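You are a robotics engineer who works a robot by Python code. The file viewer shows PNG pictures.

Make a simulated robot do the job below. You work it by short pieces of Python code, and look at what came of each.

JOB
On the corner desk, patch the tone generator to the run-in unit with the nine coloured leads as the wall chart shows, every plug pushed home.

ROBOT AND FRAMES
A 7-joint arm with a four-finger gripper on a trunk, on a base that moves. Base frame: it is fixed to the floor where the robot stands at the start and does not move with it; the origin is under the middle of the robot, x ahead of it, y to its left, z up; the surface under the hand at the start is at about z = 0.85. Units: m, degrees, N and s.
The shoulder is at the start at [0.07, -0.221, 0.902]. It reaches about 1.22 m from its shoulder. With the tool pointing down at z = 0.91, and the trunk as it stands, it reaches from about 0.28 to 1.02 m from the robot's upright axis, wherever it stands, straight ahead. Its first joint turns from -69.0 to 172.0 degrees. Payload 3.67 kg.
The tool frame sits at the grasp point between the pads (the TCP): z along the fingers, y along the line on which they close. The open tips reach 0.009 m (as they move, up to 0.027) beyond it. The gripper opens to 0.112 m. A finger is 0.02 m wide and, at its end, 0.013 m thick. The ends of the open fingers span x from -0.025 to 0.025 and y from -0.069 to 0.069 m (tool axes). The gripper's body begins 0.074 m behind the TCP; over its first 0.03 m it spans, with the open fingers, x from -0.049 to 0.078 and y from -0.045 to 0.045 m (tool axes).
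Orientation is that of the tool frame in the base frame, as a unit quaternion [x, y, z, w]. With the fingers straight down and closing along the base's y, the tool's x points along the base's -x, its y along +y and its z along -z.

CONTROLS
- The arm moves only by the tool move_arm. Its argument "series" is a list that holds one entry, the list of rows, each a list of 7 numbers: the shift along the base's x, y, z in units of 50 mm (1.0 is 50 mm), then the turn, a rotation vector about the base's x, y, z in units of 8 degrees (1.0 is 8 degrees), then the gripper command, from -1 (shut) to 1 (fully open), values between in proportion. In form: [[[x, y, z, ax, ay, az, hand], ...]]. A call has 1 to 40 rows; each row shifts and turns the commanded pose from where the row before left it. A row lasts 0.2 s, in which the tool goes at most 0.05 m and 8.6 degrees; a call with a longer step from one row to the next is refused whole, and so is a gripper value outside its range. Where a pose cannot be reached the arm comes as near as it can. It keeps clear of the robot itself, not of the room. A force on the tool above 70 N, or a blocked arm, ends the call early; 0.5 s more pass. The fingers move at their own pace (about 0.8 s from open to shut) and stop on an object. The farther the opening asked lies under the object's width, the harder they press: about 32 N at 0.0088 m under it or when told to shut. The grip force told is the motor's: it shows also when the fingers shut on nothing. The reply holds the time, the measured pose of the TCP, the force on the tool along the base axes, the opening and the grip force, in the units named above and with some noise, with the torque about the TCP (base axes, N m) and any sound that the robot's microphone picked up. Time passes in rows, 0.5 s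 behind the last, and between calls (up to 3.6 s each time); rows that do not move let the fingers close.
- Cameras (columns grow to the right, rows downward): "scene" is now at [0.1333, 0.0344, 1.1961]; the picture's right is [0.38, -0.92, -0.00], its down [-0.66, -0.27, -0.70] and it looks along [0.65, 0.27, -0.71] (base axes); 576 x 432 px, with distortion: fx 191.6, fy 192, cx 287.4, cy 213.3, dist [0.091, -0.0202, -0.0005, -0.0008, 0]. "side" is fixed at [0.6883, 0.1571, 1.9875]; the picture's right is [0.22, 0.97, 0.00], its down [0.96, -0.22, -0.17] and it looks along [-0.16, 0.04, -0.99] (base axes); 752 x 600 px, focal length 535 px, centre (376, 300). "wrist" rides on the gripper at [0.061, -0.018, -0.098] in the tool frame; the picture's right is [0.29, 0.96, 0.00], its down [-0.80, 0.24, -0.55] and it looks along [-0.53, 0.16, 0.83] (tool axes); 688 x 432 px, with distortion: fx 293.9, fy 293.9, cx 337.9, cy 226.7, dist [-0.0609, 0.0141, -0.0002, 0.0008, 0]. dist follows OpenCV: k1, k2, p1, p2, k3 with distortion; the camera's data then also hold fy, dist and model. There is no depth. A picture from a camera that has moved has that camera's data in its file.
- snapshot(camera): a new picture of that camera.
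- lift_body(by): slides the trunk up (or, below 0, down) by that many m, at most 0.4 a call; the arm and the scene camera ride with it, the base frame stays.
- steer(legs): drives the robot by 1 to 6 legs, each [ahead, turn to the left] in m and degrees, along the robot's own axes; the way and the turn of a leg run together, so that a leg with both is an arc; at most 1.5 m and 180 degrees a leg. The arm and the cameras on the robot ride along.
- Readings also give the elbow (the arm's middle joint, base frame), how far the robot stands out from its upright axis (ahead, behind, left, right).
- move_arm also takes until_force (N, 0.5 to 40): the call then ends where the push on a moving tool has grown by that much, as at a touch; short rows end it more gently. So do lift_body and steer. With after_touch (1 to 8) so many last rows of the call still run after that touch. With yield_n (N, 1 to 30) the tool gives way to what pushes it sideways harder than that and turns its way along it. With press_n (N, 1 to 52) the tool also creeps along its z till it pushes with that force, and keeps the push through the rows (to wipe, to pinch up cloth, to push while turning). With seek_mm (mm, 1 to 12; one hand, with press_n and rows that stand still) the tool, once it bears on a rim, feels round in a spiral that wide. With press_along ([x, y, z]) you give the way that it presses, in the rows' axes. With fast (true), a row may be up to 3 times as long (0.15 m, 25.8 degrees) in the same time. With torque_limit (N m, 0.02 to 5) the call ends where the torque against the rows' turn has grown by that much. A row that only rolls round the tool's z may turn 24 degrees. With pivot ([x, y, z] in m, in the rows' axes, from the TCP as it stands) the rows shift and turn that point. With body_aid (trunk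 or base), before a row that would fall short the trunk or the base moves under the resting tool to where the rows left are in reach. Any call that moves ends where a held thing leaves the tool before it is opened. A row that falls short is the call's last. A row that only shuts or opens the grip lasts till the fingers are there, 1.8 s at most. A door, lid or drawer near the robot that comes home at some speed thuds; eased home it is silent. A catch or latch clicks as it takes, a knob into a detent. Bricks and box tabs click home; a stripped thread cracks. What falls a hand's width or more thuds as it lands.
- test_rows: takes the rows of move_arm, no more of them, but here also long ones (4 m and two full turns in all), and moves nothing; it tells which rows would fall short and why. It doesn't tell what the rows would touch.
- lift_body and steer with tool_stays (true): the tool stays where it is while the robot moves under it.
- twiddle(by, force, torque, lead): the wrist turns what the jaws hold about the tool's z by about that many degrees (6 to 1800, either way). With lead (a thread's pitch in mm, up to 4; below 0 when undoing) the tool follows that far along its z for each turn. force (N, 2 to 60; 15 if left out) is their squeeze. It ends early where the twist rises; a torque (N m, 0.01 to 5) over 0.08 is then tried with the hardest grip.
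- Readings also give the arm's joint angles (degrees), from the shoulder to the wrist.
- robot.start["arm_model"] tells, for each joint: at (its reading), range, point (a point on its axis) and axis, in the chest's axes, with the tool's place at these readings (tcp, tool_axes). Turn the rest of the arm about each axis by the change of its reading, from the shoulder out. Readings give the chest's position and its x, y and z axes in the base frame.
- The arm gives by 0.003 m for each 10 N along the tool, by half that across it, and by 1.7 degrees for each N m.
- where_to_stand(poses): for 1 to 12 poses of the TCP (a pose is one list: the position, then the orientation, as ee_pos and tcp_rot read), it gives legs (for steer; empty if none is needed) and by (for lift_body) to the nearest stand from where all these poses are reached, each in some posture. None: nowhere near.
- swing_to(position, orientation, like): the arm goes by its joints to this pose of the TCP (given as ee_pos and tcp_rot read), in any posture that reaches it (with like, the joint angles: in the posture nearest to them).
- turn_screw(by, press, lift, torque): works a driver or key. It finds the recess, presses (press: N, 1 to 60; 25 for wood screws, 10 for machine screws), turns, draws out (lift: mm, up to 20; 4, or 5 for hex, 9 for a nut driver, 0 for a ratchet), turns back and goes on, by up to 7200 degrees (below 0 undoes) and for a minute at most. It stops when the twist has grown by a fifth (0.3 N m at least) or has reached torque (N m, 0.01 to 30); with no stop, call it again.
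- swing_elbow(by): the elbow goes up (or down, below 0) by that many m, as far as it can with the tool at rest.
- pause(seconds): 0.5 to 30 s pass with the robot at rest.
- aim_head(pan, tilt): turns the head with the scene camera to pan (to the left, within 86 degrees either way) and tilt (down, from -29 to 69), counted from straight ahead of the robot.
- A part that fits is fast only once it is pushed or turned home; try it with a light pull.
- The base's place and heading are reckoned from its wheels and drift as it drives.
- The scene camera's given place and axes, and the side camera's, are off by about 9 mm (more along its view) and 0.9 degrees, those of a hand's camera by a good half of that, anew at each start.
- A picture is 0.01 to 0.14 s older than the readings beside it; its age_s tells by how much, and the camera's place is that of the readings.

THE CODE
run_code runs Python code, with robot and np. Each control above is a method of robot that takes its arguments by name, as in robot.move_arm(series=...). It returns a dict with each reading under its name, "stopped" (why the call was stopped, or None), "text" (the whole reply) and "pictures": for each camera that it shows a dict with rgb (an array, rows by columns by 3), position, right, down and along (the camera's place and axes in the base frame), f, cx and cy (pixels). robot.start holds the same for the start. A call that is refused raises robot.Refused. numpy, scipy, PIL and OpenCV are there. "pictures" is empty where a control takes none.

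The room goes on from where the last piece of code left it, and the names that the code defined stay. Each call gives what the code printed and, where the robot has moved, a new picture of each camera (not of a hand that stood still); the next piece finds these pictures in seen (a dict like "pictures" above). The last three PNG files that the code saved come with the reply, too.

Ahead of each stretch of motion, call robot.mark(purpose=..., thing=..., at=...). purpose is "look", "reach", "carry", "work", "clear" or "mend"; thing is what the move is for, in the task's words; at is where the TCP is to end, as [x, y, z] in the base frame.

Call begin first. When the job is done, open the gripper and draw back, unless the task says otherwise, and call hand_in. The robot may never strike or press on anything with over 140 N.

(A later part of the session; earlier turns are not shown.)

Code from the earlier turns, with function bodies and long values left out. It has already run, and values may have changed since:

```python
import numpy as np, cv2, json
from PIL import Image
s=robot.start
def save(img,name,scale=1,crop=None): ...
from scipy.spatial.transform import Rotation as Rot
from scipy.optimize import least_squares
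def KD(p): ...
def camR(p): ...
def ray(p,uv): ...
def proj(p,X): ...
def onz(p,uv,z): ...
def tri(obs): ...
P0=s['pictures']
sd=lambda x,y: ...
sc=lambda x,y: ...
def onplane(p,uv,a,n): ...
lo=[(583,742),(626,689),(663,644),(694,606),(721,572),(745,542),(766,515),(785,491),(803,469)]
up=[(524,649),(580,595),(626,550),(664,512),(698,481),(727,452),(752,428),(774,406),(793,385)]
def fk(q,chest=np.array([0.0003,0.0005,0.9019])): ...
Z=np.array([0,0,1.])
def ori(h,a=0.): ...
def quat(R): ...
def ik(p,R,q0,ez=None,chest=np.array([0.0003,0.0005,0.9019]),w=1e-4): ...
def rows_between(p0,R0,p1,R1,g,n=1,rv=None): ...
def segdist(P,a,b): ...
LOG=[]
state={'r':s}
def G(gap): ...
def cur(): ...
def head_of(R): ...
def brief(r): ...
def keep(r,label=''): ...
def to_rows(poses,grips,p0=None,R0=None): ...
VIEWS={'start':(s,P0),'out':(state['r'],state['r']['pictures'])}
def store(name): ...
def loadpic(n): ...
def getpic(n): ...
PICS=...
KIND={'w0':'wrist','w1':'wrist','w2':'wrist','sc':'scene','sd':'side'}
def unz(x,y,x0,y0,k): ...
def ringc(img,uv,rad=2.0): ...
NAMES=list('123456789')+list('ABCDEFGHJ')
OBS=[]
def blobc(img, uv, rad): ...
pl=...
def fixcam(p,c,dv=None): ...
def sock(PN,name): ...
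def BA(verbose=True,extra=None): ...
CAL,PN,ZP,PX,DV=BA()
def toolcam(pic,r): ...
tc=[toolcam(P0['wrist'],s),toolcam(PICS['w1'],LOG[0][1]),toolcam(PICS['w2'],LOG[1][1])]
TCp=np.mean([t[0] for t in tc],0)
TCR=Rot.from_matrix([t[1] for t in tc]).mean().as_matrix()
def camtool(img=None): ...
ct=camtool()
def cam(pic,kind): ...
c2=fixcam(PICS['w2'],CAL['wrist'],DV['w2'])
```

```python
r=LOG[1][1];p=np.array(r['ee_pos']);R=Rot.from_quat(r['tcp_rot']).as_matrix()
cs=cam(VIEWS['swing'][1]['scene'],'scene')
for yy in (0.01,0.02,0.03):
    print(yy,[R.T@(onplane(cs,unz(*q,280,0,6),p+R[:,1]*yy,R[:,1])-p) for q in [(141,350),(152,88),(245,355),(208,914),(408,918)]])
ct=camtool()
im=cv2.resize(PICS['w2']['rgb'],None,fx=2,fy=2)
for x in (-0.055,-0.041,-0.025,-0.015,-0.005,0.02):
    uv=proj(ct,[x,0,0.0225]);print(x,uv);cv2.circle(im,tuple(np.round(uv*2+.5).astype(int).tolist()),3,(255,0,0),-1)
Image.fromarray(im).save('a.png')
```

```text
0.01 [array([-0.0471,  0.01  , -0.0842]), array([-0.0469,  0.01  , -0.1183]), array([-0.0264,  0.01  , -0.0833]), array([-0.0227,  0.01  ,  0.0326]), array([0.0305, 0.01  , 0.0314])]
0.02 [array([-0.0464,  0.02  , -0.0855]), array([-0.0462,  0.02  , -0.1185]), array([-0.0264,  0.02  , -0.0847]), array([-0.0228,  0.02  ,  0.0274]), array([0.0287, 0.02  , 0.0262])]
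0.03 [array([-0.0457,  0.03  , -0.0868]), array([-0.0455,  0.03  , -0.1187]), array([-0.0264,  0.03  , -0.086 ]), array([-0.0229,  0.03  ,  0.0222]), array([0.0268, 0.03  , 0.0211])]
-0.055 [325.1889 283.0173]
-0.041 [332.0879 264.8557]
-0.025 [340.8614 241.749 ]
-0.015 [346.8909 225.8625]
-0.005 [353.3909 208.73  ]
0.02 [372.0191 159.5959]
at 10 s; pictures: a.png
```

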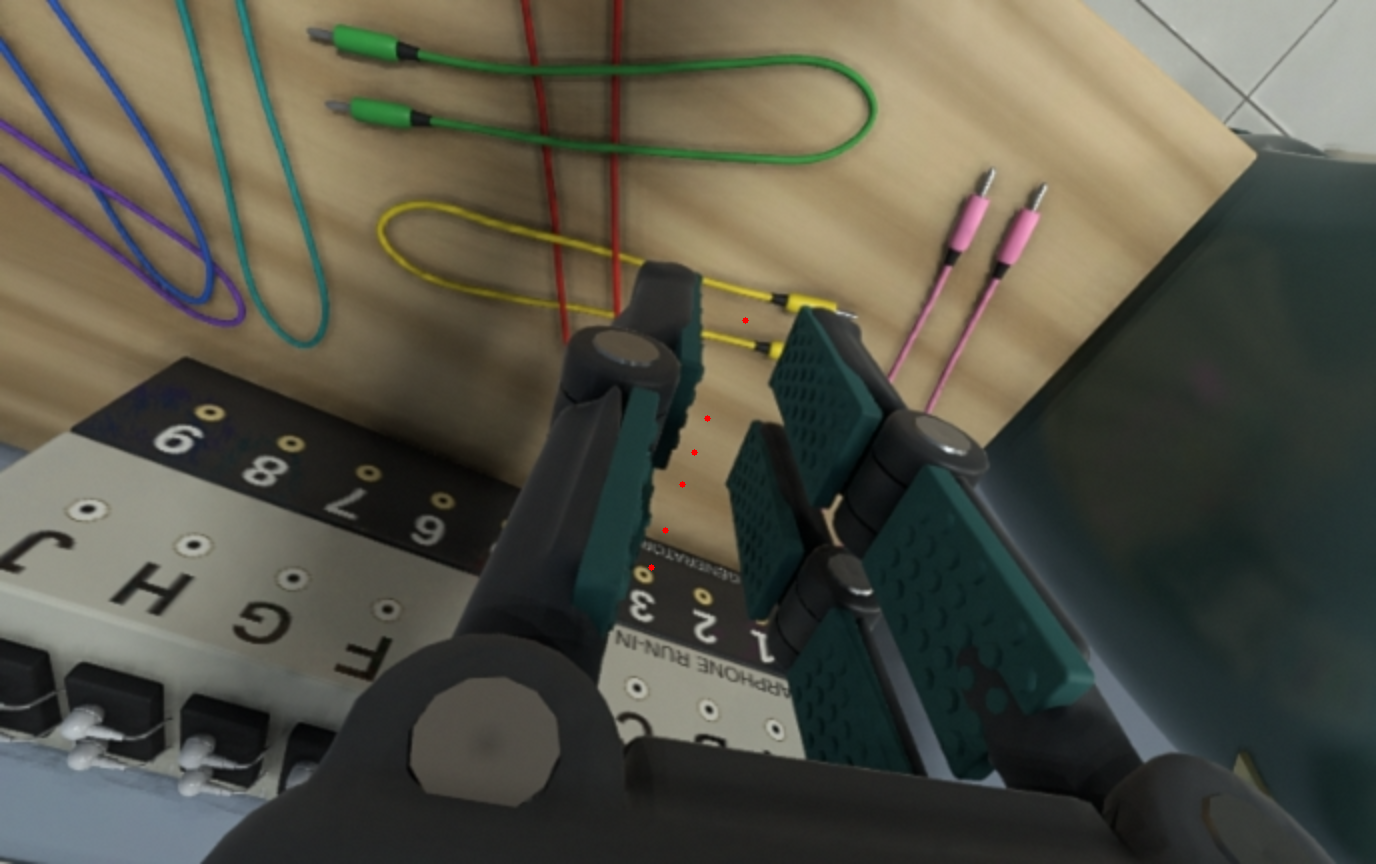

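```python
from scipy.optimize import minimize
GEO=dict(L=0.026,r=0.0055,tp=0.003,rt=0.0042,Lb=0.009,rb0=0.0035,rb1=0.0024,Lp=0.014,rp=0.0018,rc=0.0016)
def plug_parts(c,d,g=None):
    g=g or GEO;L=g['L'];e1=np.cross(d,Z);e1/=np.linalg.norm(e1);e2=np.cross(e1,d)
    a=np.linspace(0,2*np.pi,20,endpoint=False);ring=np.outer(np.cos(a),e1)+np.outer(np.sin(a),e2)
    mk=lambda prof:np.vstack([c+d*s_+ring*r_ for s_,r_ in prof])
    return {'barrel':mk([(L/2,g['r']),(-L/2+g['tp'],g['r']),(-L/2,g['rt'])]),
            'boot':mk([(-L/2,g['rb0']),(-L/2-g['Lb'],g['rb1'])]),
            'pin':mk([(L/2,g['rp']),(L/2+g['Lp']-0.002,g['rp']),(L/2+g['Lp'],0.0007)]),
            'cable':mk([(-L/2-g['Lb'],g['rc']),(-L/2-g['Lb']-0.005,g['rc'])])}
def dvec(h,pit=0.): h=np.radians(h);pit=np.radians(pit);return np.array([np.cos(h)*np.cos(pit),np.sin(h)*np.cos(pit),np.sin(pit)])
def hulls(cm,c,d,g=None):
    pp=plug_parts(c,d,g);sc_=(cm['position']-c)@d
    off={'pin':0.02,'barrel':0,'boot':-0.0175,'cable':-0.025}
    order=['pin','barrel','boot','cable'] if sc_<-0.013 else (['cable','boot','barrel','pin'] if sc_>0.013 else ['cable','boot','pin','barrel'])
    return [(k,cv2.convexHull(proj(cm,pp[k]).astype(np.float32)).reshape(-1,2)) for k in order]
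def sdf(h,xx,yy):
    a=h;b=np.roll(h,-1,0);e=b-a;l=np.linalg.norm(e,axis=1);ok=l>1e-4;a=a[ok];nn=np.c_[e[ok,1],-e[ok,0]]/l[ok,None]
    if (nn@h.mean(0)-(nn*a).sum(1)).max()>0: nn=-nn
    return (np.outer(xx,nn[:,0])+np.outer(yy,nn[:,1])-(nn*a).sum(1)).max(1)
def ycc(img): return cv2.cvtColor(img,cv2.COLOR_RGB2YCrCb).astype(float)
def plug_res(cm,Y,pix,c,d,g=None):
    xx,yy=pix;H=hulls(cm,c,d,g);out=[]
    S=[(k,sdf(h,xx,yy)) for k,h in H]
    for ch,bl,wt in (((0,),0.45,0.45),((1,2),0.75,1.0)):
        W={'bg':np.ones(len(xx))}
        for k,sd_ in S:
            m=1/(1+np.exp(np.clip(sd_/bl,-30,30)))
            for kk in W: W[kk]=W[kk]*(1-m)
            W[k]=m
        A=np.c_[W['bg'],W['bg']*(xx-xx.mean())/20,W['bg']*(yy-yy.mean())/20,W['barrel']+W['cable'],W['boot'],W['pin']]
        B=Y[yy,xx][:,ch];co=np.linalg.solve(A.T@A+1e-3*np.eye(6),A.T@B);out.append(((A@co-B)*wt).ravel())
    return np.concatenate(out)
def plug_pix(cm,c,d,mar,mask=None):
    H=hulls(cm,c,d);al=np.vstack([h for k,h in H]);h_,w_=cm['rgb'].shape[:2]
    x0,y0=np.maximum(al.min(0)-mar-1,0).astype(int);x1,y1=np.minimum(al.max(0)+mar+2,[w_,h_]).astype(int)
    yy,xx=[v.ravel() for v in np.mgrid[y0:y1,x0:x1]]
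    ok=np.min([sdf(h,xx,yy) for k,h in H if k!='cable'],0)<mar
    if mask is not None: ok&=~mask[yy,xx]
    return xx[ok],yy[ok]
def fit_plug(cms,c,h,masks=None,freez=False,z=None,mars=(5,3),pit=0.):
    Ys=[ycc(cm['rgb']) for cm in cms];masks=masks or [None]*len(cms)
    x=np.array([c[0]*1000,c[1]*1000,h,(ZP if z is None else z)*1000,pit]);n_=5 if freez else 3
    un=lambda x:(np.array([x[0],x[1],x[3]])/1000,dvec(x[2],x[4]))
    for mar in mars:
        px=[plug_pix(cm,*un(x),mar,m) for cm,m in zip(cms,masks)];xb=x.copy()
        def f(dx):
            xx_=xb.copy();xx_[:n_]+=dx-100
            return np.concatenate([plug_res(cm,Y,p_,*un(xx_)) for cm,Y,p_ in zip(cms,Ys,px)])
        r=least_squares(f,np.full(n_,100.),diff_step=1e-3,loss='soft_l1',f_scale=8,max_nfev=25,x_scale=1.0,method='trf',bounds=(100-np.array([5,5,15,5,15])[:n_],100+np.array([5,5,15,5,15])[:n_]));x[:n_]+=r.x-100
    return un(x)[0],x[2],x[4],float(np.sqrt((r.fun**2).mean()))
def overlay(cm,items,half=45,k=5,centre=None):
    uv=proj(cm,items[0][0]) if centre is None else centre
    x0,y0=np.round(uv-half).astype(int)
    M=np.array([[1/k,0,x0],[0,1/k,y0]],float)
    im=cv2.warpAffine(cm['rgb'],M,(2*half*k,2*half*k),flags=cv2.INTER_CUBIC|cv2.WARP_INVERSE_MAP)
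    for c,d in items:
        for kk,h in hulls(cm,c,d):
            if kk!='cable': cv2.polylines(im,[np.round((h-[x0,y0])*k*8).astype(np.int32)],True,(0,255,255),1,cv2.LINE_AA,3)
    return im
def tile(ims,name,cols=3):
    h=max(i.shape[0] for i in ims);w=max(i.shape[1] for i in ims);rows=(len(ims)+cols-1)//cols;cols=min(cols,len(ims))
    T=np.zeros((rows*h,cols*w,3),np.uint8)
    for i,im in enumerate(ims): T[i//cols*h:i//cols*h+im.shape[0],i%cols*w:i%cols*w+im.shape[1]]=im
    Image.fromarray(T).save(name)
cw={k:fixcam(PICS[k],CAL['wrist'],DV[k]) for k in DV};cs=cam(PICS['sc'],'scene');cd=cam(PICS['sd'],'side')
ims=[];import time;t0=time.time()
for nme,h,cms in [('green1',25,[cw['w2']]),('green2',28,[cw['w2']]),('pink1',-76,[cw['w2']]),('red1',116,[cw['w0'],cw['w1'],cs,cd]),('red2',116,[cw['w0'],cw['w1'],cs,cd]),('or2',210,[cw['w0'],cw['w1'],cs,cd])]:
    c,hh,pit,e=fit_plug(cms,PX[nme],h);print(nme,c,hh,e,PX[nme]);ims.append(overlay(cms[0],[(c,dvec(hh))],36,6))
    if nme=='red1': RED=(c,hh)
tile(ims,'a.png');print(time.time()-t0)
```

```text
green1 [0.6026 0.101  0.8577] 19.914487333635236 4.689349928064522 [0.6042 0.1012 0.8578]
green2 [0.5883 0.1244 0.8577] 21.92750846640064 3.534682836740662 [0.5897 0.1249 0.8578]
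pink1 [0.3192 0.0168 0.8577] -72.62673411160021 7.255722461518487 [0.3198 0.0168 0.8576]
red1 [0.421  0.1984 0.8577] 122.09502025468309 4.693084432514406 [0.4203 0.199  0.8577]
red2 [0.4465 0.2116 0.8577] 123.7472190656596 3.9709509559685605 [0.4459 0.2122 0.8577]
or2 [ 0.5068 -0.0063  0.8577] 227.0592866309462 5.609717677388852 [ 0.5063 -0.0073  0.8577]
4.00727915763855
at 10 s; pictures: a.png
```

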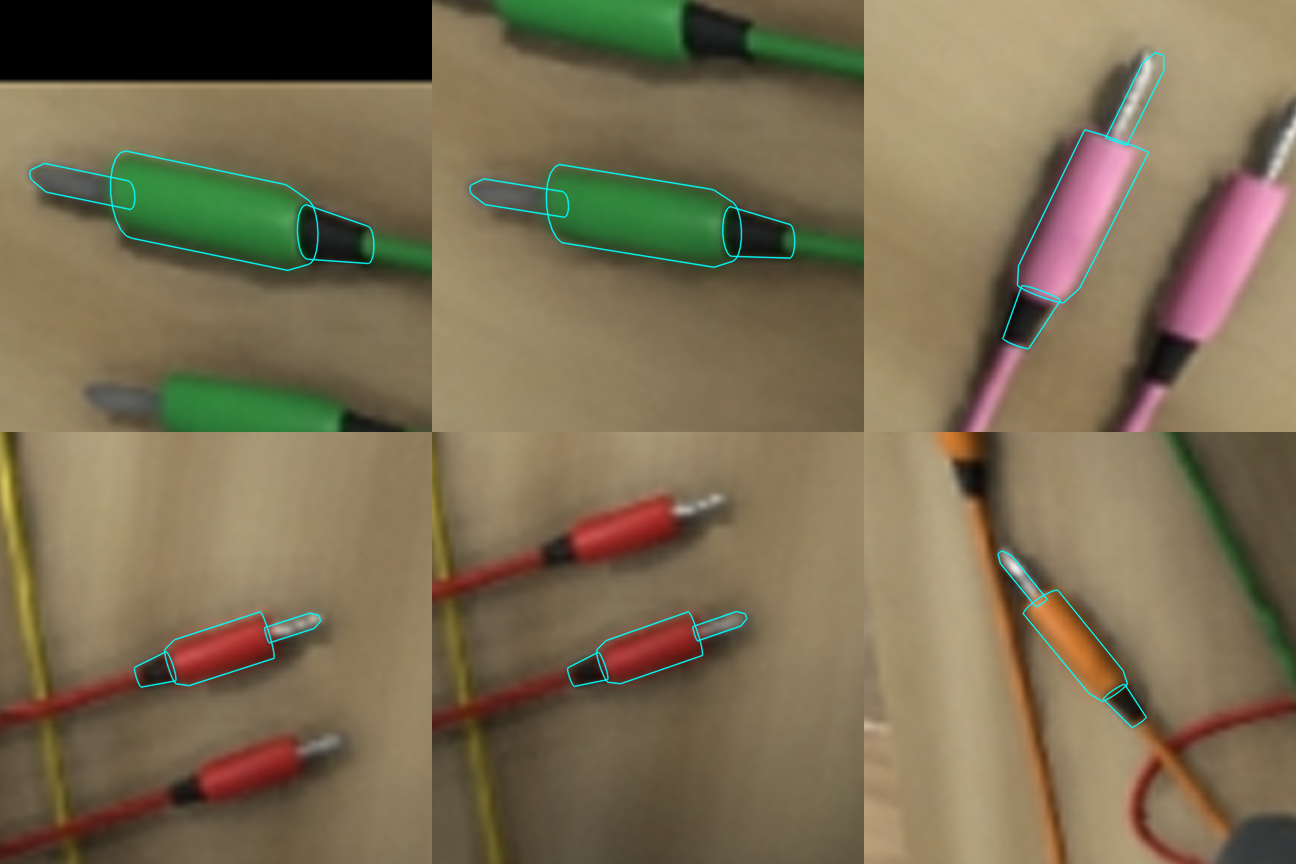

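```python
def curw():
    p,R=cur();h=head_of(R);hp=state.get('h',h);h=h+360*np.round((hp-h)/360)
    return np.r_[p,h,np.degrees(np.arcsin(-R[2,0]))]
def path(wps,v=0.035,w=7.5,ramp=3,rad=0.04,start=None):
    W=[curw() if start is None else np.array(start,float)]+[np.array(x,float) for x in wps]
    pts=[W[0]]
    def ln(a,b): return max(np.linalg.norm((a-b)[:3]),abs(a[3]-b[3])*0.002,1e-6)
    for i in range(1,len(W)-1):
        a,b,c=W[i-1],W[i],W[i+1];ta=min(0.5 if i>1 else 0.7,rad/ln(a,b));tc=min(0.5 if i<len(W)-2 else 0.7,rad/ln(b,c))
        A=b+(a-b)*ta;C=b+(c-b)*tc
        pts+=[(1-t)**2*A+2*t*(1-t)*b+t*t*C for t in np.linspace(0,1,12)]
    pts.append(W[-1]);pts=np.array(pts);d=np.diff(pts,axis=0)
    ds=np.maximum(np.linalg.norm(d[:,:3],axis=1)/v,np.hypot(d[:,3],d[:,4])/w)+1e-9;S=np.r_[0,np.cumsum(ds)]
    for N in range(2,200):
        i=np.arange(N)+.5;sp=np.minimum(1,np.minimum(i,N-i)/ramp)
        if sp.sum()>=S[-1]: break
    ss=np.cumsum(sp)/sp.sum()*S[-1]
    return np.array([np.interp(ss,S,pts[:,j]) for j in range(5)]).T
def prow(Wp,g):
    gs=g if np.ndim(g) else [g]*len(Wp)
    return to_rows([(x[:3],ori(x[3],x[4])) for x in Wp],gs)
def run(Wp,g,label='',test=True,**kw):
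    rows=prow(Wp,g)
    if test:
        t=robot.test_rows(series=[rows[:40]])['text']
        if 'every row is in reach' not in t: print('TEST:',t);raise RuntimeError('not in reach')
    for i in range(0,len(rows),40):
        r=robot.move_arm(series=[rows[i:i+40]],**kw)
        state['h']=Wp[min(i+39,len(Wp)-1)][3];keep(r,label)
        if r['stopped']: break
    return r
XB=-0.0285;TILT=4.;ZA=0.0247
def tcp_for(c,h,tilt,rel): return np.array(c)-ori(h,tilt)@np.array(rel)
def hover(c,h,up=0.028,side=0.006,tilt=None):
    tilt=TILT if tilt is None else tilt
    return np.r_[tcp_for(c,h,tilt,[XB,side,ZA])+Z*up,h,tilt]
Hv=hover(*RED);print(Hv)
robot.mark(purpose='reach',thing='red lead plug',at=Hv[:3].tolist())
r=run(path([Hv]),G(0.021),'hover red1')
print(r['pictures'].keys())
```

```text
[  0.4421   0.176    0.9084 122.095    4.    ]
t 11.8 pos [0.4423 0.1762 0.9076] h 122.0 tilt 3.9 roll -0.5 F [-0.5, 0.2, 0.0] T [0.0, -0.01, -0.01] gap 0.0221 grip 0.1 stop: None
   q [128.7, 13.6, 82.8, 117.1, -53.3, -72.9, -25.9] elbow [0.4763, -0.3106, 1.2188] chest [0.0004, 0.0003, 0.9023] {"joints allow a turn about the tool's z of": [240.0, -160.0]}
dict_keys([])
at 12 s; pictures: scene, wrist, side
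```

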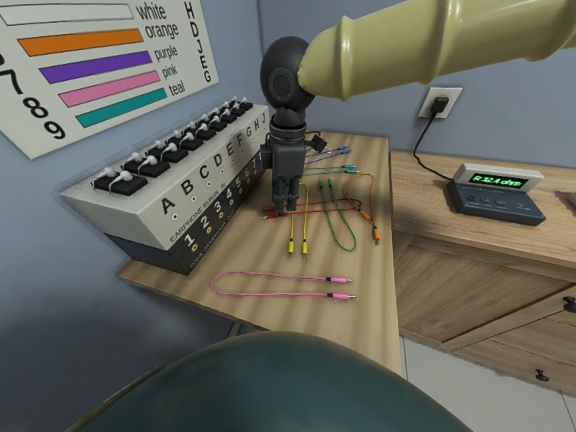

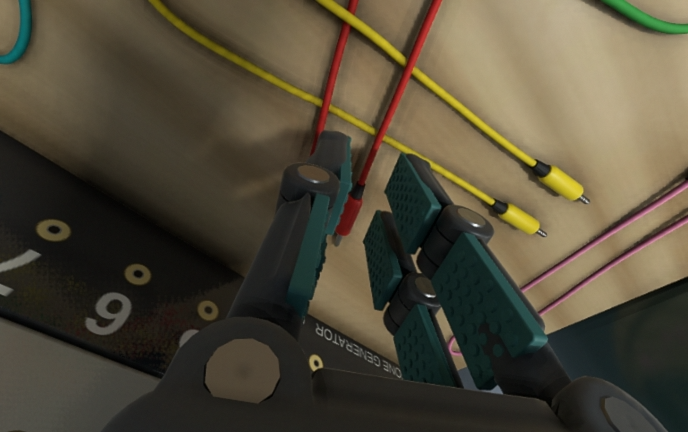

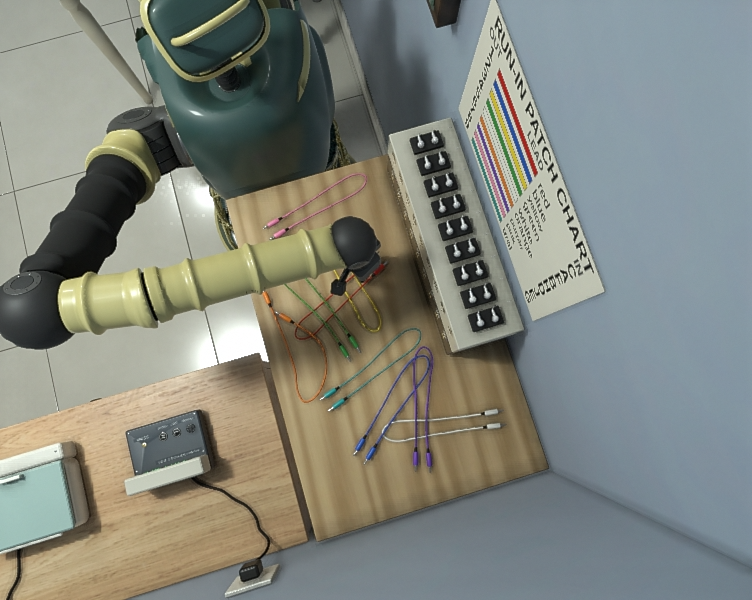

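```python
PICS['w3']=seen['wrist'];KIND['w3']='wrist'
def polymask(polys):
    m=np.zeros((432,688),np.uint8)
    for p_ in polys: cv2.fillPoly(m,[np.array(p_,np.int32)],1)
    return m>0
FM=polymask([[(320,129),(340,129),(353,137),(353,190),(347,197),(342,215),(336,236),(329,237),(327,258),(315,292),(305,320),(300,338),(314,368),(402,377),(394,340),(381,322),(383,312),(371,308),(361,240),(375,208),(389,210),(382,191),(399,151),(417,152),(432,163),(456,205),(480,211),(497,228),(492,245),(548,335),(572,378),(600,374),(688,410),(688,432),(98,432),(160,375),(185,335),(226,316),(280,195),(284,167),(310,158)]])
def addsock(k,names=None,tol=2.5):
    cm=cam(PICS[k],'wrist');got=[]
    for nme in (names or NAMES):
        X=sock(PN,nme)
        v=(X-cm['position']);dist=np.linalg.norm(v)
        if v@cm['along']/dist<0.55: continue
        g=proj(cm,X)
        if not(12<g[0]<676 and 12<g[1]<420): continue
        rp=294*0.006/dist
        x,y=int(g[0]),int(g[1]);h_=int(rp)+1
        if FM[max(0,y-h_):y+h_+1,max(0,x-h_):x+h_+1].any(): continue
        c=ringc(PICS[k]['rgb'],g,max(1.8,294*0.0028/dist))
        got.append((nme,np.round(c-g,1).tolist()))
        if np.linalg.norm(c-g)<tol: OBS.append((k,nme,c,0.3))
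    print(k,got)
addsock('w3',tol=4)
c3=cam(PICS['w3'],'wrist')
ims=[]
for nme,h in [('red1',122),('yel1',200),('yel2',200)]:
    c,hh,pit,e=fit_plug([c3],PX[nme],h,[FM]);print(nme,c,hh,e,PX[nme]);ims.append(overlay(c3,[(c,dvec(hh))],45,5))
tile(ims,'a.png')
save(PICS['w3']['rgb'],'b.png',4,(260,0,520,270))
g=tcp_for(RED[0],RED[1],TILT,[XB,0,ZA]);Rg=ori(RED[1],TILT)
for uv in [(340,110),(376,132),(410,152)]: print(Rg.T@(onz(c3,uv,ZP-0.004)-g))
```

```text
w3 [('5', [2.4, 0.8]), ('6', [2.1, 1.5]), ('7', [1.0, 2.3])]
red1 [0.4222 0.1975 0.8577] 121.00470275253093 3.0630178807424833 [0.4203 0.199  0.8577]
yel1 [0.3637 0.0951 0.8577] 199.88888190439297 9.334013142186523 [0.3584 0.0943 0.8578]
yel2 [0.3546 0.1224 0.8577] 198.76415299054798 8.111858217136731 [0.3504 0.1228 0.8578]
[ 0.0269 -0.0216  0.0248]
[ 0.022  -0.0012  0.0252]
[0.0174 0.0195 0.0255]
at 12 s; pictures: a.png, b.png
```

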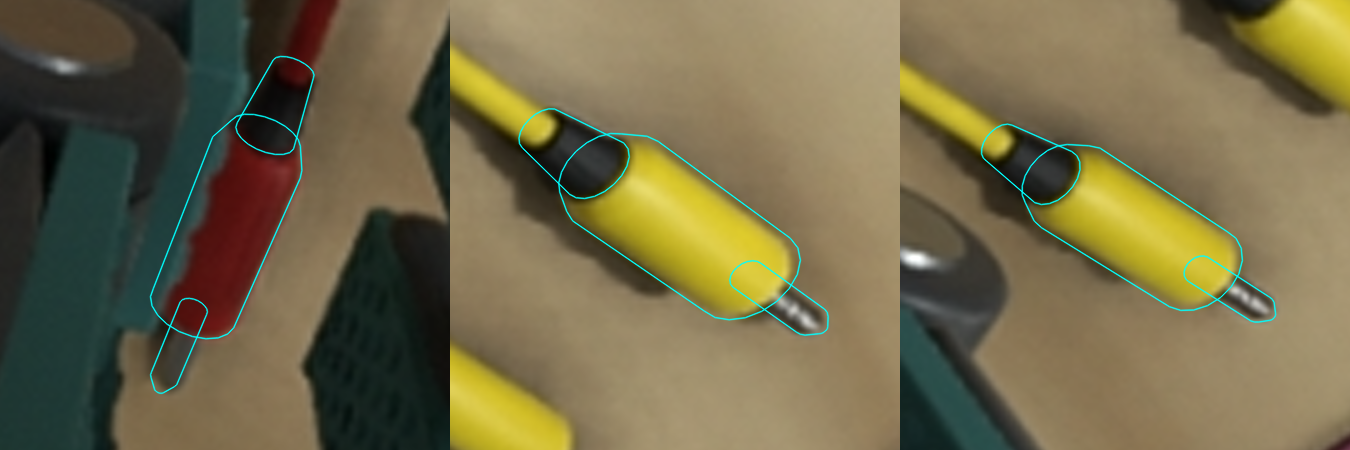

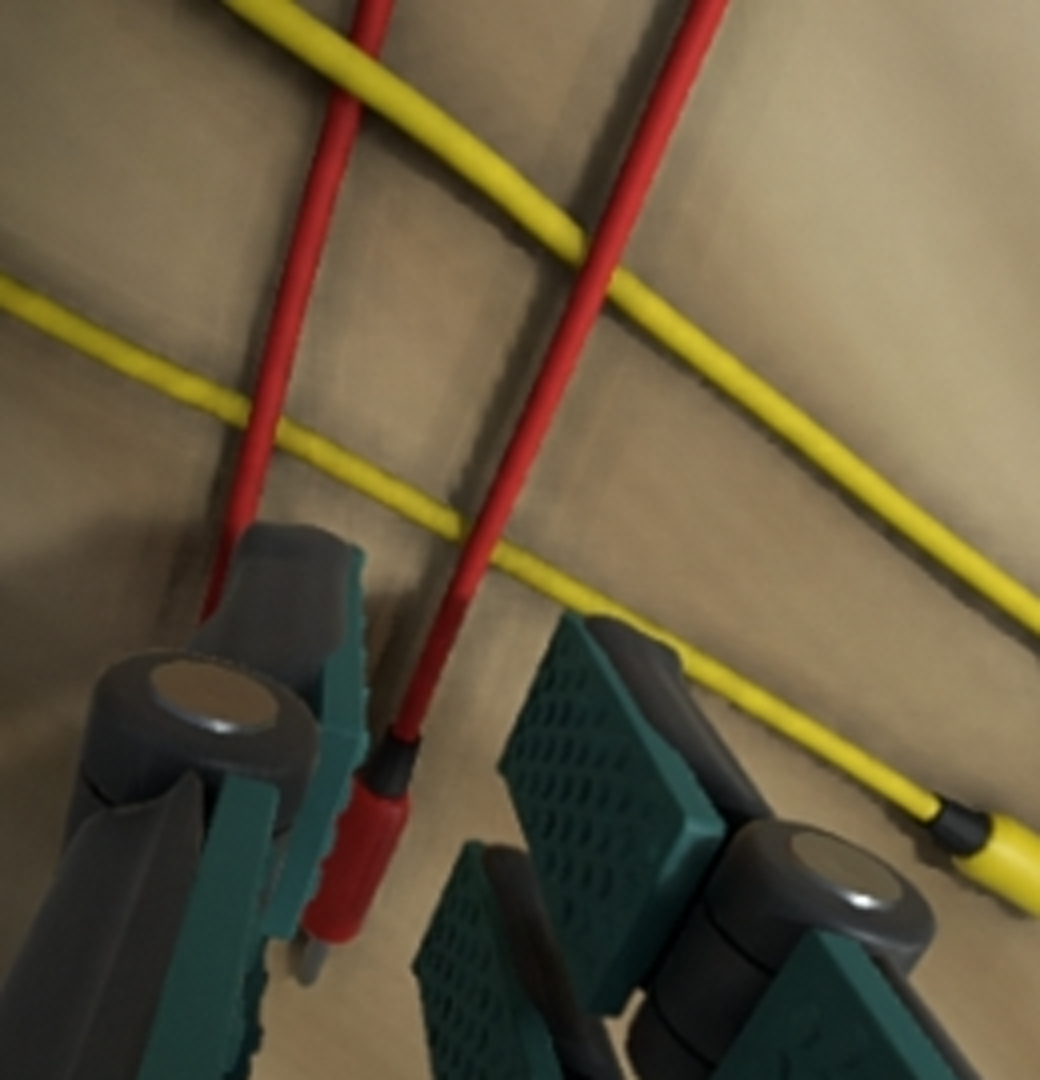

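```python
HD={'red1':121.5,'red2':123.7,'or1':186,'or2':227,'green1':20,'green2':22,'pink1':-72,'pink2':-72,'teal1':-45,'teal2':-45,'yel1':199,'yel2':199,'blue1':-20,'blue2':-20,'pur1':-13,'pur2':-13,'white1':83,'white2':83}
def refit_obs():
    global OBS
    new=[]
    for o in OBS:
        if o[1] in NAMES or o[1] not in HD: new.append(o);continue
        k,nme=o[:2];cm=fixcam(PICS[k],CAL[KIND[k]],DV.get(k))
        c0=onz(cm,o[2],ZP)
        c,hh,_,e=fit_plug([cm],c0,HD[nme],[FM if k in('w1','w2','w3') else None],mars=(3,))
        uv=proj(cm,c)
        new.append((k,nme,uv if np.linalg.norm(uv-o[2])<2.5 else o[2],0.4))
    OBS=new
for nme in ('red1','yel1','yel2'):
    c,hh,pit,e=fit_plug([c3],PX[nme],HD[nme],[FM]);OBS.append(('w3',nme,proj(c3,c),0.4))
CAL,PN,ZP,PX,DV=BA(False)
refit_obs()
CAL,PN,ZP,PX,DV=BA()
cw={k:fixcam(PICS[k],CAL['wrist'],DV[k]) for k in DV};cs=cam(PICS['sc'],'scene');cd=cam(PICS['sd'],'side')
items=[]
for nme,k in [('yel1','w3'),('yel2','w3'),('red1','w3'),('green1','w2'),('green2','w2')]:
    c,hh,_,e=fit_plug([cw[k]],PX[nme],HD[nme],[FM]);items.append((cw[k],ycc(cw[k]['rgb']),plug_pix(cw[k],c,dvec(hh),4,FM),c,hh));print(nme,c,hh,e)
kk=['L','r','tp','rt','Lb','Lp']
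def f(x):
    g=dict(GEO);g.update({k:GEO[k]+(v-100)/1000 for k,v in zip(kk,x)});o=[]
    for i,(cm,Y,px,c,hh) in enumerate(items):
        d=x[6+3*i:9+3*i]-100;o.append(plug_res(cm,Y,px,c+np.r_[d[:2]/1000,0],dvec(hh+d[2]),g))
    return np.concatenate(o)
rr=least_squares(f,np.full(6+3*len(items),100.),diff_step=1e-3,loss='soft_l1',f_scale=8,max_nfev=20)
print({k:round(GEO[k]*1000+v-100,2) for k,v in zip(kk,rr.x)})
print(camtool()['position'])
```

```text
w0 rms 0.16 []
w1 rms 0.07 []
w2 rms 0.14 []
sc rms 0.18 []
sd rms 0.59 [('yel1', [0.4, 2.0]), ('yel2', [1.8, 2.0])]
w3 rms 0.30 []
wrist [-8.7306 -1.2139  0.4238] [-0.4372 -0.0844  0.0436] sd [0.5756 1.5703 2.1682] [0.0771 0.1007 0.127 ]
scene [ 2.3301  1.0043 -1.3746] [ 0.1228 -0.832   0.7342] sd [1.504  2.0636 1.9478] [0.093  0.1692 0.1496]
side [  2.8846   2.8814 -15.5426] [-0.3441 -0.3451 -0.1972] sd [5.2007 5.1849 3.404 ] [0.2556 0.2549 0.1672]
panel [0.2617 0.2833 0.074  0.8909 0.9756 0.0449 0.0001 0.0001] 4.237598533756607 zp 0.8547067931652315 sd [0.7001 0.8757 2.9238 2.6681 2.6423 0.0739 0.1576 0.3241 2.6984]
yel1 [0.361  0.0946 0.8547] 199.83192209859402 8.554602151527817
yel2 [0.3518 0.1224 0.8547] 198.9047943151412 7.350689005036144
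red1 [0.4211 0.1991 0.8547] 120.94306348718773 2.8444860590365106
green1 [0.6039 0.1019 0.8547] 19.936130269339557 4.6048254975005305
green2 [0.5894 0.1255 0.8547] 21.98805313150085 3.4630675460836287
{'L': np.float64(26.68), 'r': np.float64(4.67), 'tp': np.float64(3.62), 'rt': np.float64(2.54), 'Lb': np.float64(9.2), 'Lp': np.float64(13.16)}
[ 0.0599 -0.0274 -0.0952]
at 12 s; pictures: none, as the robot has not moved
```

```python
GEO.update(L=0.0265,r=0.0049,tp=0.0035,rt=0.0032,Lb=0.009,Lp=0.0135)
c3=cam(PICS['w3'],'wrist')
c,hh,_,e=fit_plug([c3],PX['red1'],121,[FM]);print(c,hh,e)
ZA=0.025
g=tcp_for(c,hh,TILT,[XB,0,ZA]);g[2]=0.8782;f=dvec(hh)
W1=path([np.r_[g+f*0.011+Z*0.012,hh,TILT],np.r_[g+f*0.011+Z*0.0025,hh,TILT]],v=0.005,ramp=1,rad=0.005)
W2=np.array([np.r_[g+f*0.011+Z*(0.0025-0.0007*(i+1)),hh,TILT] for i in range(8)])
rows=prow(np.vstack([W1,W2]),G(0.018))
back=[list(-f*0.011/3/0.05+Z*(0.0003/0.05 if i==0 else 0))+[0,0,0,G(0.018)] for i in range(3)]
robot.mark(purpose='reach',thing='red lead plug',at=g.tolist())
r=keep(robot.move_arm(series=[rows+back],until_force=2.5,after_touch=3),'touch');print(r['text']);print(g)
```

```text
[0.4207 0.1989 0.8547] 121.5756415835522 2.788936254820405
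t 16.0 pos [0.437  0.1726 0.8785] h 121.5 tilt 3.9 roll 0.2 F [0.0, 0.5, 0.1] T [0.01, 0.01, 0.03] gap 0.0181 grip 0.0 stop: None
   q [127.5, 13.3, 81.4, 119.1, -54.9, -70.7, -24.0] elbow [0.4796, -0.3071, 1.2106] chest [0.0004, 0.0003, 0.9018] {"joints allow a turn about the tool's z of": [250.0, -160.0], 'a touch in row 14; it went on from row 17': ''}
t: 16.0
ee_pos: [0.437, 0.1726, 0.8785]
tcp_rot: [0.872, -0.488, -0.031, -0.015]
force: [0.0, 0.5, 0.1]
ft_torque: [0.01, 0.01, 0.03]
finger_gap: 0.0181
grip_force: 0.0
joint angles: [127.5, 13.3, 81.4, 119.1, -54.9, -70.7, -24.0]
elbow: [0.4796, -0.3071, 1.2106]
joints allow a turn about the tool's z of: [250.0, -160.0]
a touch in row 14; it went on from row 17
trunk travel left (down, up): [-0.35, 0.49]
robot x, y, heading: [0.002, 0.0014, 0.2]
stands out: [0.568, 0.28, 0.3, 0.386]
chest position: [0.0004, 0.0003, 0.9018]
chest axes: [[1.0, 0.0, -0.0002], [0.0, 1.0, 0.0003], [0.0002, -0.0003, 1.0]]
head pan, tilt: [22.5, 45.5]
[0.4365 0.1732 0.8782]
at 16 s; pictures: scene, wrist, side
```

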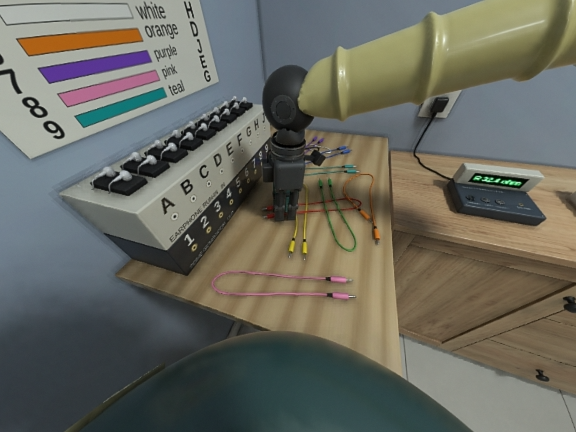

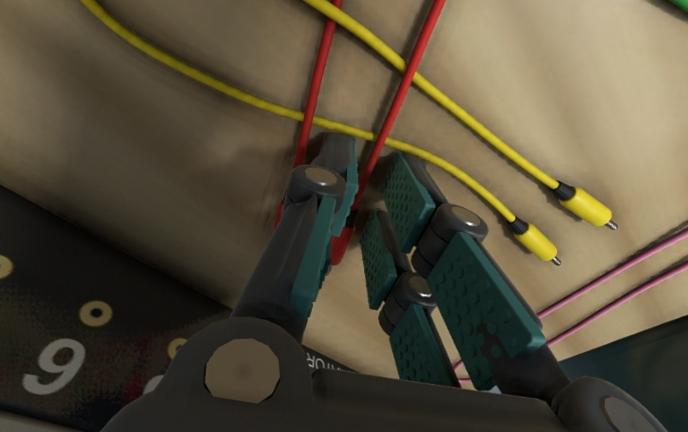

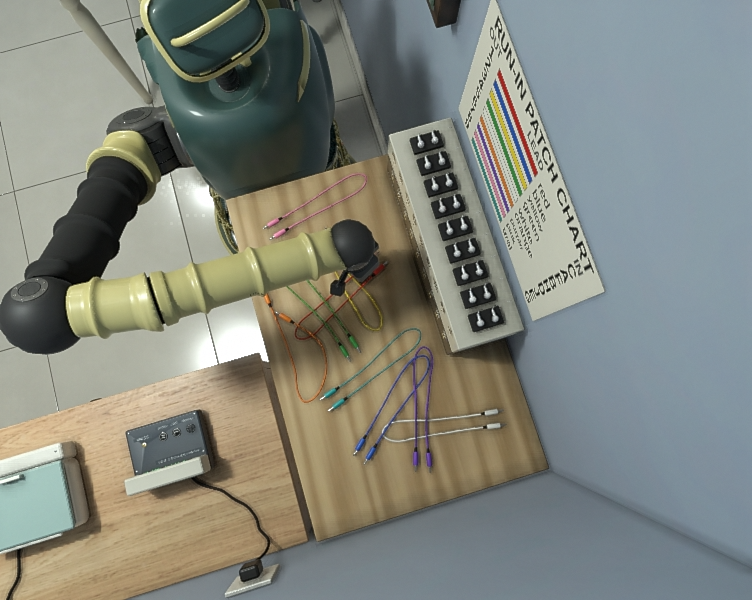

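```python
pre=seen['wrist']
def model_in_tool(img,rel,pit,yaw=0,half=50,k=6):
    # draw plug model given in tool coordinates
    ct=camtool(img)
    return overlay(ct,[(np.array(rel),np.array([-np.cos(np.radians(pit)),np.sin(np.radians(yaw)),np.sin(np.radians(pit))]))],half,k)
robot.mark(purpose='reach',thing='red lead plug',at=g.tolist())
r=keep(robot.move_arm(series=[[[0,0,0,0,0,0,-1]]]),'close')
def snap(c='wrist'): return robot.snapshot(camera=c)['pictures'][c]
w=snap()
tile([model_in_tool(pre['rgb'],[XB,0,ZA],4),model_in_tool(w['rgb'],[XB,0,ZA],4)],'a.png')
```

```text
t 16.5 pos [0.4372 0.1725 0.8784] h 121.5 tilt 3.9 roll 0.2 F [0.6, 0.1, -0.5] T [0.02, -0.01, -0.03] gap 0.0095 grip 31.9 stop: None
   q [127.5, 13.3, 81.4, 119.1, -54.9, -70.7, -24.0] elbow [0.4796, -0.3071, 1.2106] chest [0.0003, 0.0004, 0.9018] {'mean force': [-0.19, 0.1, -0.01], "joints allow a turn about the tool's z of": [250.0, -160.0]}
at 17 s; pictures: scene, wrist, side, a.png
```

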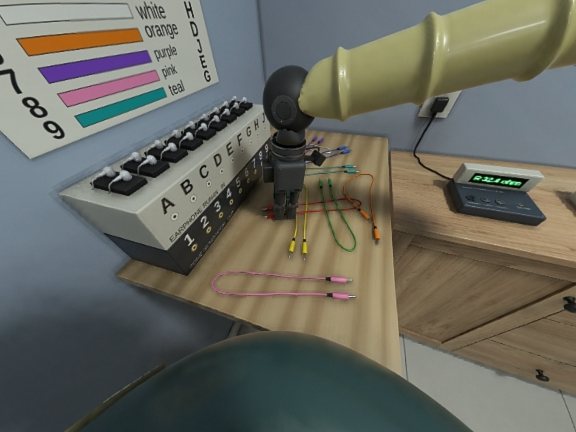

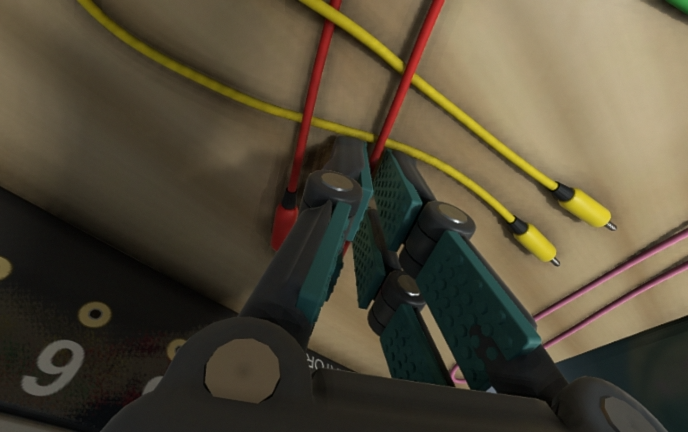

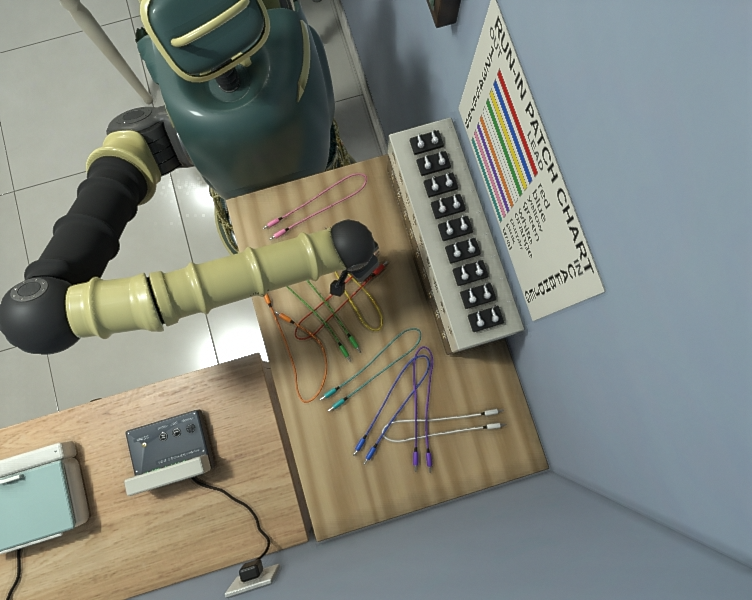

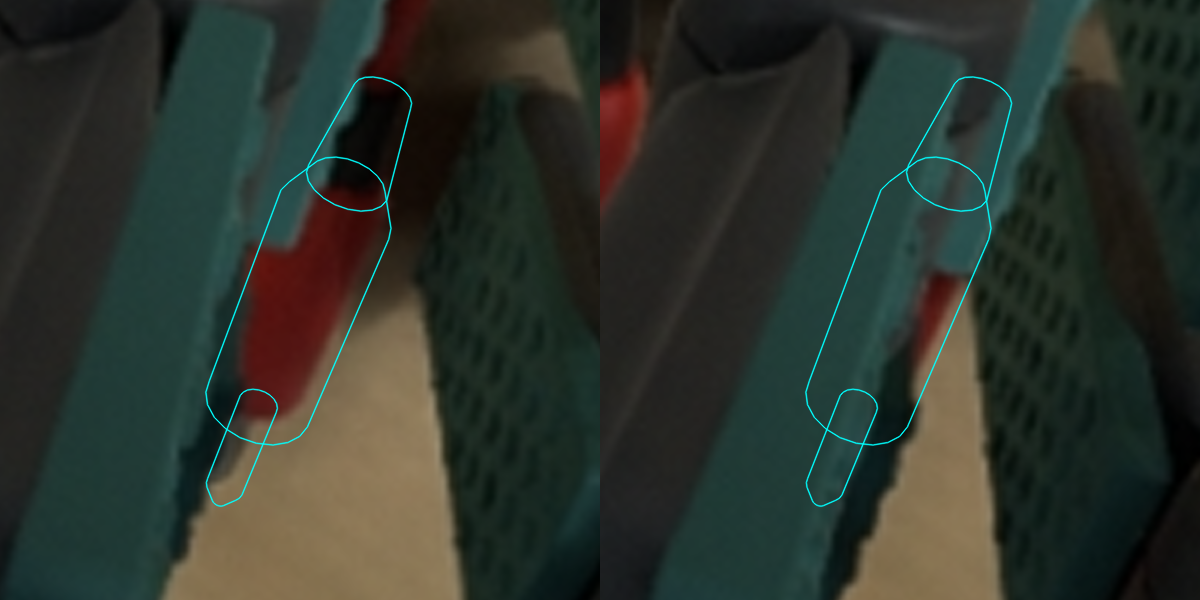

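```python
FM18=polymask([[(323,131),(344,131),(357,139),(357,196),(352,199),(346,218),(339,238),(331,240),(331,258),(318,292),(308,320),(302,338),(314,368),(402,377),(392,340),(377,322),(379,312),(367,308),(358,240),(371,207),(385,209),(378,190),(394,150),(417,150),(432,163),(456,203),(480,209),(497,228),(492,245),(548,335),(572,378),(600,374),(688,410),(688,432),(98,432),(160,375),(185,335),(226,316),(282,195),(286,167),(312,158)]])
cp=cam(pre,'wrist')
c1,h1,_,e=fit_plug([cp],c,hh,[FM18]);print(c,c1,h1,e)
def toolpose(pic):
    Rc=camR(pic);R=Rc@TCR.T;return pic['position']-R@TCp,R
pt,Rt=toolpose(pre);print(pt,head_of(Rt),Rt.T@(c1-pt),Rt.T@(c-pt))
cw_=cam(w,'wrist')
ims=[overlay(cp,[(c1,dvec(h1))],45,5),overlay(cw_,[(PX['red2'],dvec(123.7))],45,5),overlay(cw_,[(PX['yel1'],dvec(199.8))],45,5)]
tile(ims,'a.png')
PICS['w4']=pre;KIND['w4']='wrist';addsock('w4',tol=0)
save(seen['scene']['rgb'],'b.png',10,(235,160,335,240))
```

```text
[0.4207 0.1989 0.8547] [0.4204 0.1992 0.8547] 120.58690004226769 3.79716818206789
[0.4358 0.173  0.8805] 121.75892336994798 [-0.0285 -0.0008  0.0278] [-0.0282 -0.0009  0.0278]
w4 [('6', [0.2, -1.4])]
at 17 s; pictures: a.png, b.png
```

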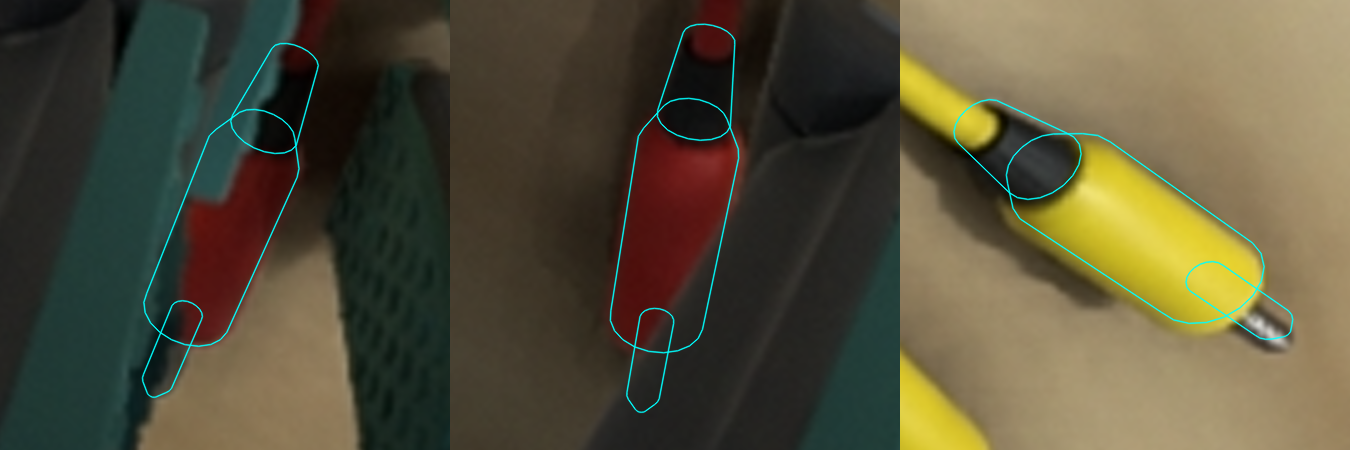

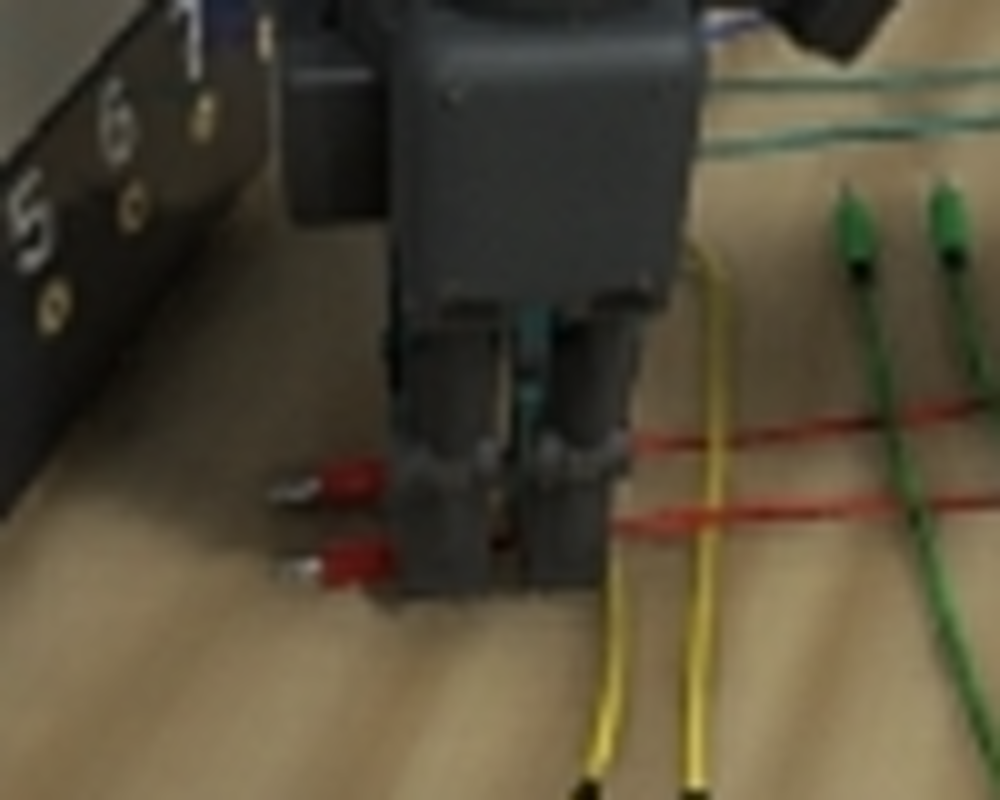

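```python
RD={'w0':s,'w1':LOG[0][1],'w2':LOG[1][1],'w3':LOG[2][1],'w4':LOG[3][1]}
for k in RD:
    t_,R_=toolcam(PICS[k],RD[k]);pf,Rf,_=fk(RD[k]['joint angles'],np.array(RD[k]['chest position']))
    print(k,t_*1000,Rot.from_matrix(TCR.T@R_).as_rotvec(degrees=True).round(2),'fk-ee',((pf-RD[k]['ee_pos'])*1000).round(1))
addsock('w4',tol=3)
for nme in ('red1','yel1'):
    cc,_,_,e=fit_plug([cp],PX[nme],HD[nme],[FM18]);
    if nme=='red1': OBS.append(('w4',nme,proj(cp,cc),0.5))
print('H1');A1=BA();print({k:(v[:3]*1000).round(2).tolist()+np.degrees(v[3:]).round(2).tolist() for k,v in A1[4].items()})
P_=dict(PICS)
for k in RD:
    p=np.array(RD[k]['ee_pos']);R=Rot.from_quat(RD[k]['tcp_rot']).as_matrix();d=dict(PICS[k]);M=R@TCR
    d.update(position=p+R@TCp,right=M[:,0],down=M[:,1],along=M[:,2]);PICS[k]=d
print('H2');A2=BA();print({k:(v[:3]*1000).round(2).tolist()+np.degrees(v[3:]).round(2).tolist() for k,v in A2[4].items()})
PICS.update(P_)
```

```text
w0 [ 61.4379 -18.8772 -96.1   ] [ 0.02 -0.08  0.06] fk-ee [-0.4  1.1 -0.2]
w1 [ 60.9369 -18.3782 -96.5   ] [ 0.09  0.03 -0.03] fk-ee [-1.   1.2  0.6]
w2 [ 62.5965 -19.222  -96.0009] [-0.11  0.04 -0.03] fk-ee [ 0.3  0.3 -1.3]
w3 [ 61.2235 -17.475  -96.6764] [-0.   0.2 -0.1] fk-ee [-0.3  0.6 -0.2]
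w4 [ 60.5389 -18.0094 -98.1672] [ 0.02  0.02 -0.26] fk-ee [-1.2  1.6  0.5]
w4 [('6', [0.2, -1.4])]
H1
w0 rms 0.16 []
w1 rms 0.07 []
w2 rms 0.13 []
sc rms 0.17 []
sd rms 0.59 [('yel1', [0.4, 1.9]), ('yel2', [1.8, 2.0])]
w3 rms 0.34 []
w4 rms 0.43 []
wrist [-8.7101 -1.1371  0.5369] [-0.4151 -0.0939  0.038 ] sd [0.5528 1.5683 2.1528] [0.0756 0.0993 0.1261]
scene [ 1.9041  0.9606 -1.3081] [ 0.1104 -0.7782  0.6879] sd [1.4867 2.0468 1.9293] [0.0924 0.1675 0.1473]
side [  2.8116   2.8811 -15.051 ] [-0.3417 -0.349  -0.1997] sd [5.1924 5.1797 3.3779] [0.2555 0.2546 0.166 ]
panel [0.2617 0.2834 0.0738 0.8905 0.9753 0.0449 0.0001 0.0001] 4.229870130615908 zp 0.8548190585385027 sd [0.6667 0.8571 2.8973 2.6311 2.6135 0.0685 0.1562 0.323  2.6662]
{'w0': [0.0, 0.03, 0.16, -0.0, -0.03, -0.01], 'w1': [-0.02, -0.1, -0.02, -0.01, 0.02, 0.02], 'w2': [-0.18, -0.01, -0.42, 0.0, -0.06, 0.07], 'w3': [0.2, -0.07, 0.13, -0.07, 0.13, -0.14], 'w4': [-0.02, 0.15, 0.09, 0.03, -0.02, 0.03]}
H2
w0 rms 0.17 []
w1 rms 0.08 []
w2 rms 0.13 []
sc rms 0.17 []
sd rms 0.59 [('yel1', [0.4, 1.9]), ('yel2', [1.9, 2.0])]
w3 rms 0.37 []
w4 rms 0.55 []
wrist [-8.4476 -1.0773  1.5101] [-0.3854 -0.1643  0.1588] sd [0.5735 1.5973 2.2024] [0.0784 0.1028 0.1303]
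scene [ 0.3472  1.9336 -0.2699] [ 0.1245 -0.6446  0.7657] sd [1.4898 2.0962 1.9692] [0.0924 0.1687 0.151 ]
side [  3.0085   3.0669 -15.994 ] [-0.3751 -0.3224 -0.0737] sd [5.2176 5.2263 3.4563] [0.2574 0.2551 0.1709]
panel [ 0.2623  0.2849  0.0715  0.8883  0.9734  0.045  -0.      0.0002] 4.093908166753033 zp 0.8529451577738335 sd [0.6944 0.8722 2.9788 2.7151 2.6909 0.0718 0.157  0.3242 2.7378]
{'w0': [0.09, 0.01, 0.17, -0.0, -0.06, -0.03], 'w1': [-0.13, 0.01, -0.05, -0.01, 0.03, 0.03], 'w2': [0.43, -0.21, -0.72, -0.02, -0.09, 0.02], 'w3': [-0.17, -0.33, -0.24, -0.15, 0.16, -0.08], 'w4': [-0.19, 0.61, 1.08, 0.09, -0.01, 0.04]}
at 17 s; pictures: none, as the robot has not moved
```

```python
CAL,PN,ZP,PX,DV=A1
TCp=np.array([0.061,-0.0182,-0.098])
ct=camtool();print(ct['position'])
for q in [(813,461),(764,574),(738,632),(699,725),(662,414)]:
    print(q,onz(ct,unz(*q,130,0,3),0.0265))
def cur():
    return toolpose(snap())
def brief(r):
    p,R=cur()
    print('t',r['t'],'pos',p,'(ee%+.1f%+.1f%+.1f)'%tuple((np.array(r['ee_pos'])-p)*1000),'h %.1f tilt %.1f roll %.1f'%(head_of(R),np.degrees(np.arcsin(-R[2,0])),np.degrees(np.arcsin(R[2,1]))),'F',r['force'],'T',r['ft_torque'],'gap',r['finger_gap'],'grip',r['grip_force'],'stop:',r['stopped'])
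    print('   q',r['joint angles'],'elz %.2f chz %.3f'%(r['elbow'][2],r['chest position'][2]), {k:v for k,v in r.items() if k not in s and k!='pictures' and not k.startswith('joints allow')})
pt,Rt=toolpose(pre);rel=Rt.T@(c1-pt);rel[1]=0
HELD=dict(rel=rel,d=Rt.T@dvec(head_of(Rt)));print(HELD)
TIP=GEO['L']/2+GEO['Lp']
def hn(): return np.degrees(PN[2])+90
def ins_pose(name,gap,tilt=5.5,off=(0,0)):
    n=dvec(hn());u=dvec(hn()-90);R=ori(hn(),tilt)
    tip=sock(PN,name)-n*gap+u*off[0]+Z*off[1]
    return np.r_[tip-R@(HELD['rel']+HELD['d']*TIP),hn(),tilt]
T=ins_pose('1',0.008);c0=curw();print(T,c0)
robot.mark(purpose='carry',thing='red lead plug to socket 1',at=T[:3].tolist())
n=dvec(hn())
r=run(path([c0+[0,0,0.04,0,0],T-np.r_[n*0.02,0,0],T],v=0.025,rad=0.025),-1,'pre1')
```

```text
[ 0.0591 -0.0267 -0.0969]
(813, 461) [0.0239 0.0122 0.0265]
(764, 574) [0.0047 0.0121 0.0265]
(738, 632) [-0.0063  0.0119  0.0265]
(699, 725) [-0.026   0.0121  0.0265]
(662, 414) [ 0.0242 -0.0109  0.0265]
{'rel': array([-0.0292,  0.    ,  0.026 ]), 'd': array([-0.9976, -0.    ,  0.069 ])}
[ 0.2666  0.2173  0.9129 94.2299  5.5   ] [  0.4368   0.1727   0.8785 121.7552   3.9713]
t 19.4 pos [0.2668 0.2184 0.9125] (ee-0.3+1.1+0.8) h 94.2 tilt 5.4 roll -0.2 F [0.9, 0.3, 0.0] T [-0.02, -0.02, 0.01] gap 0.0095 grip 31.7 stop: None
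   q [143.6, 5.1, 87.2, 126.3, -43.2, -58.6, 14.6] elz 1.32 chz 0.902 {}
at 19 s; pictures: scene, wrist, side
```

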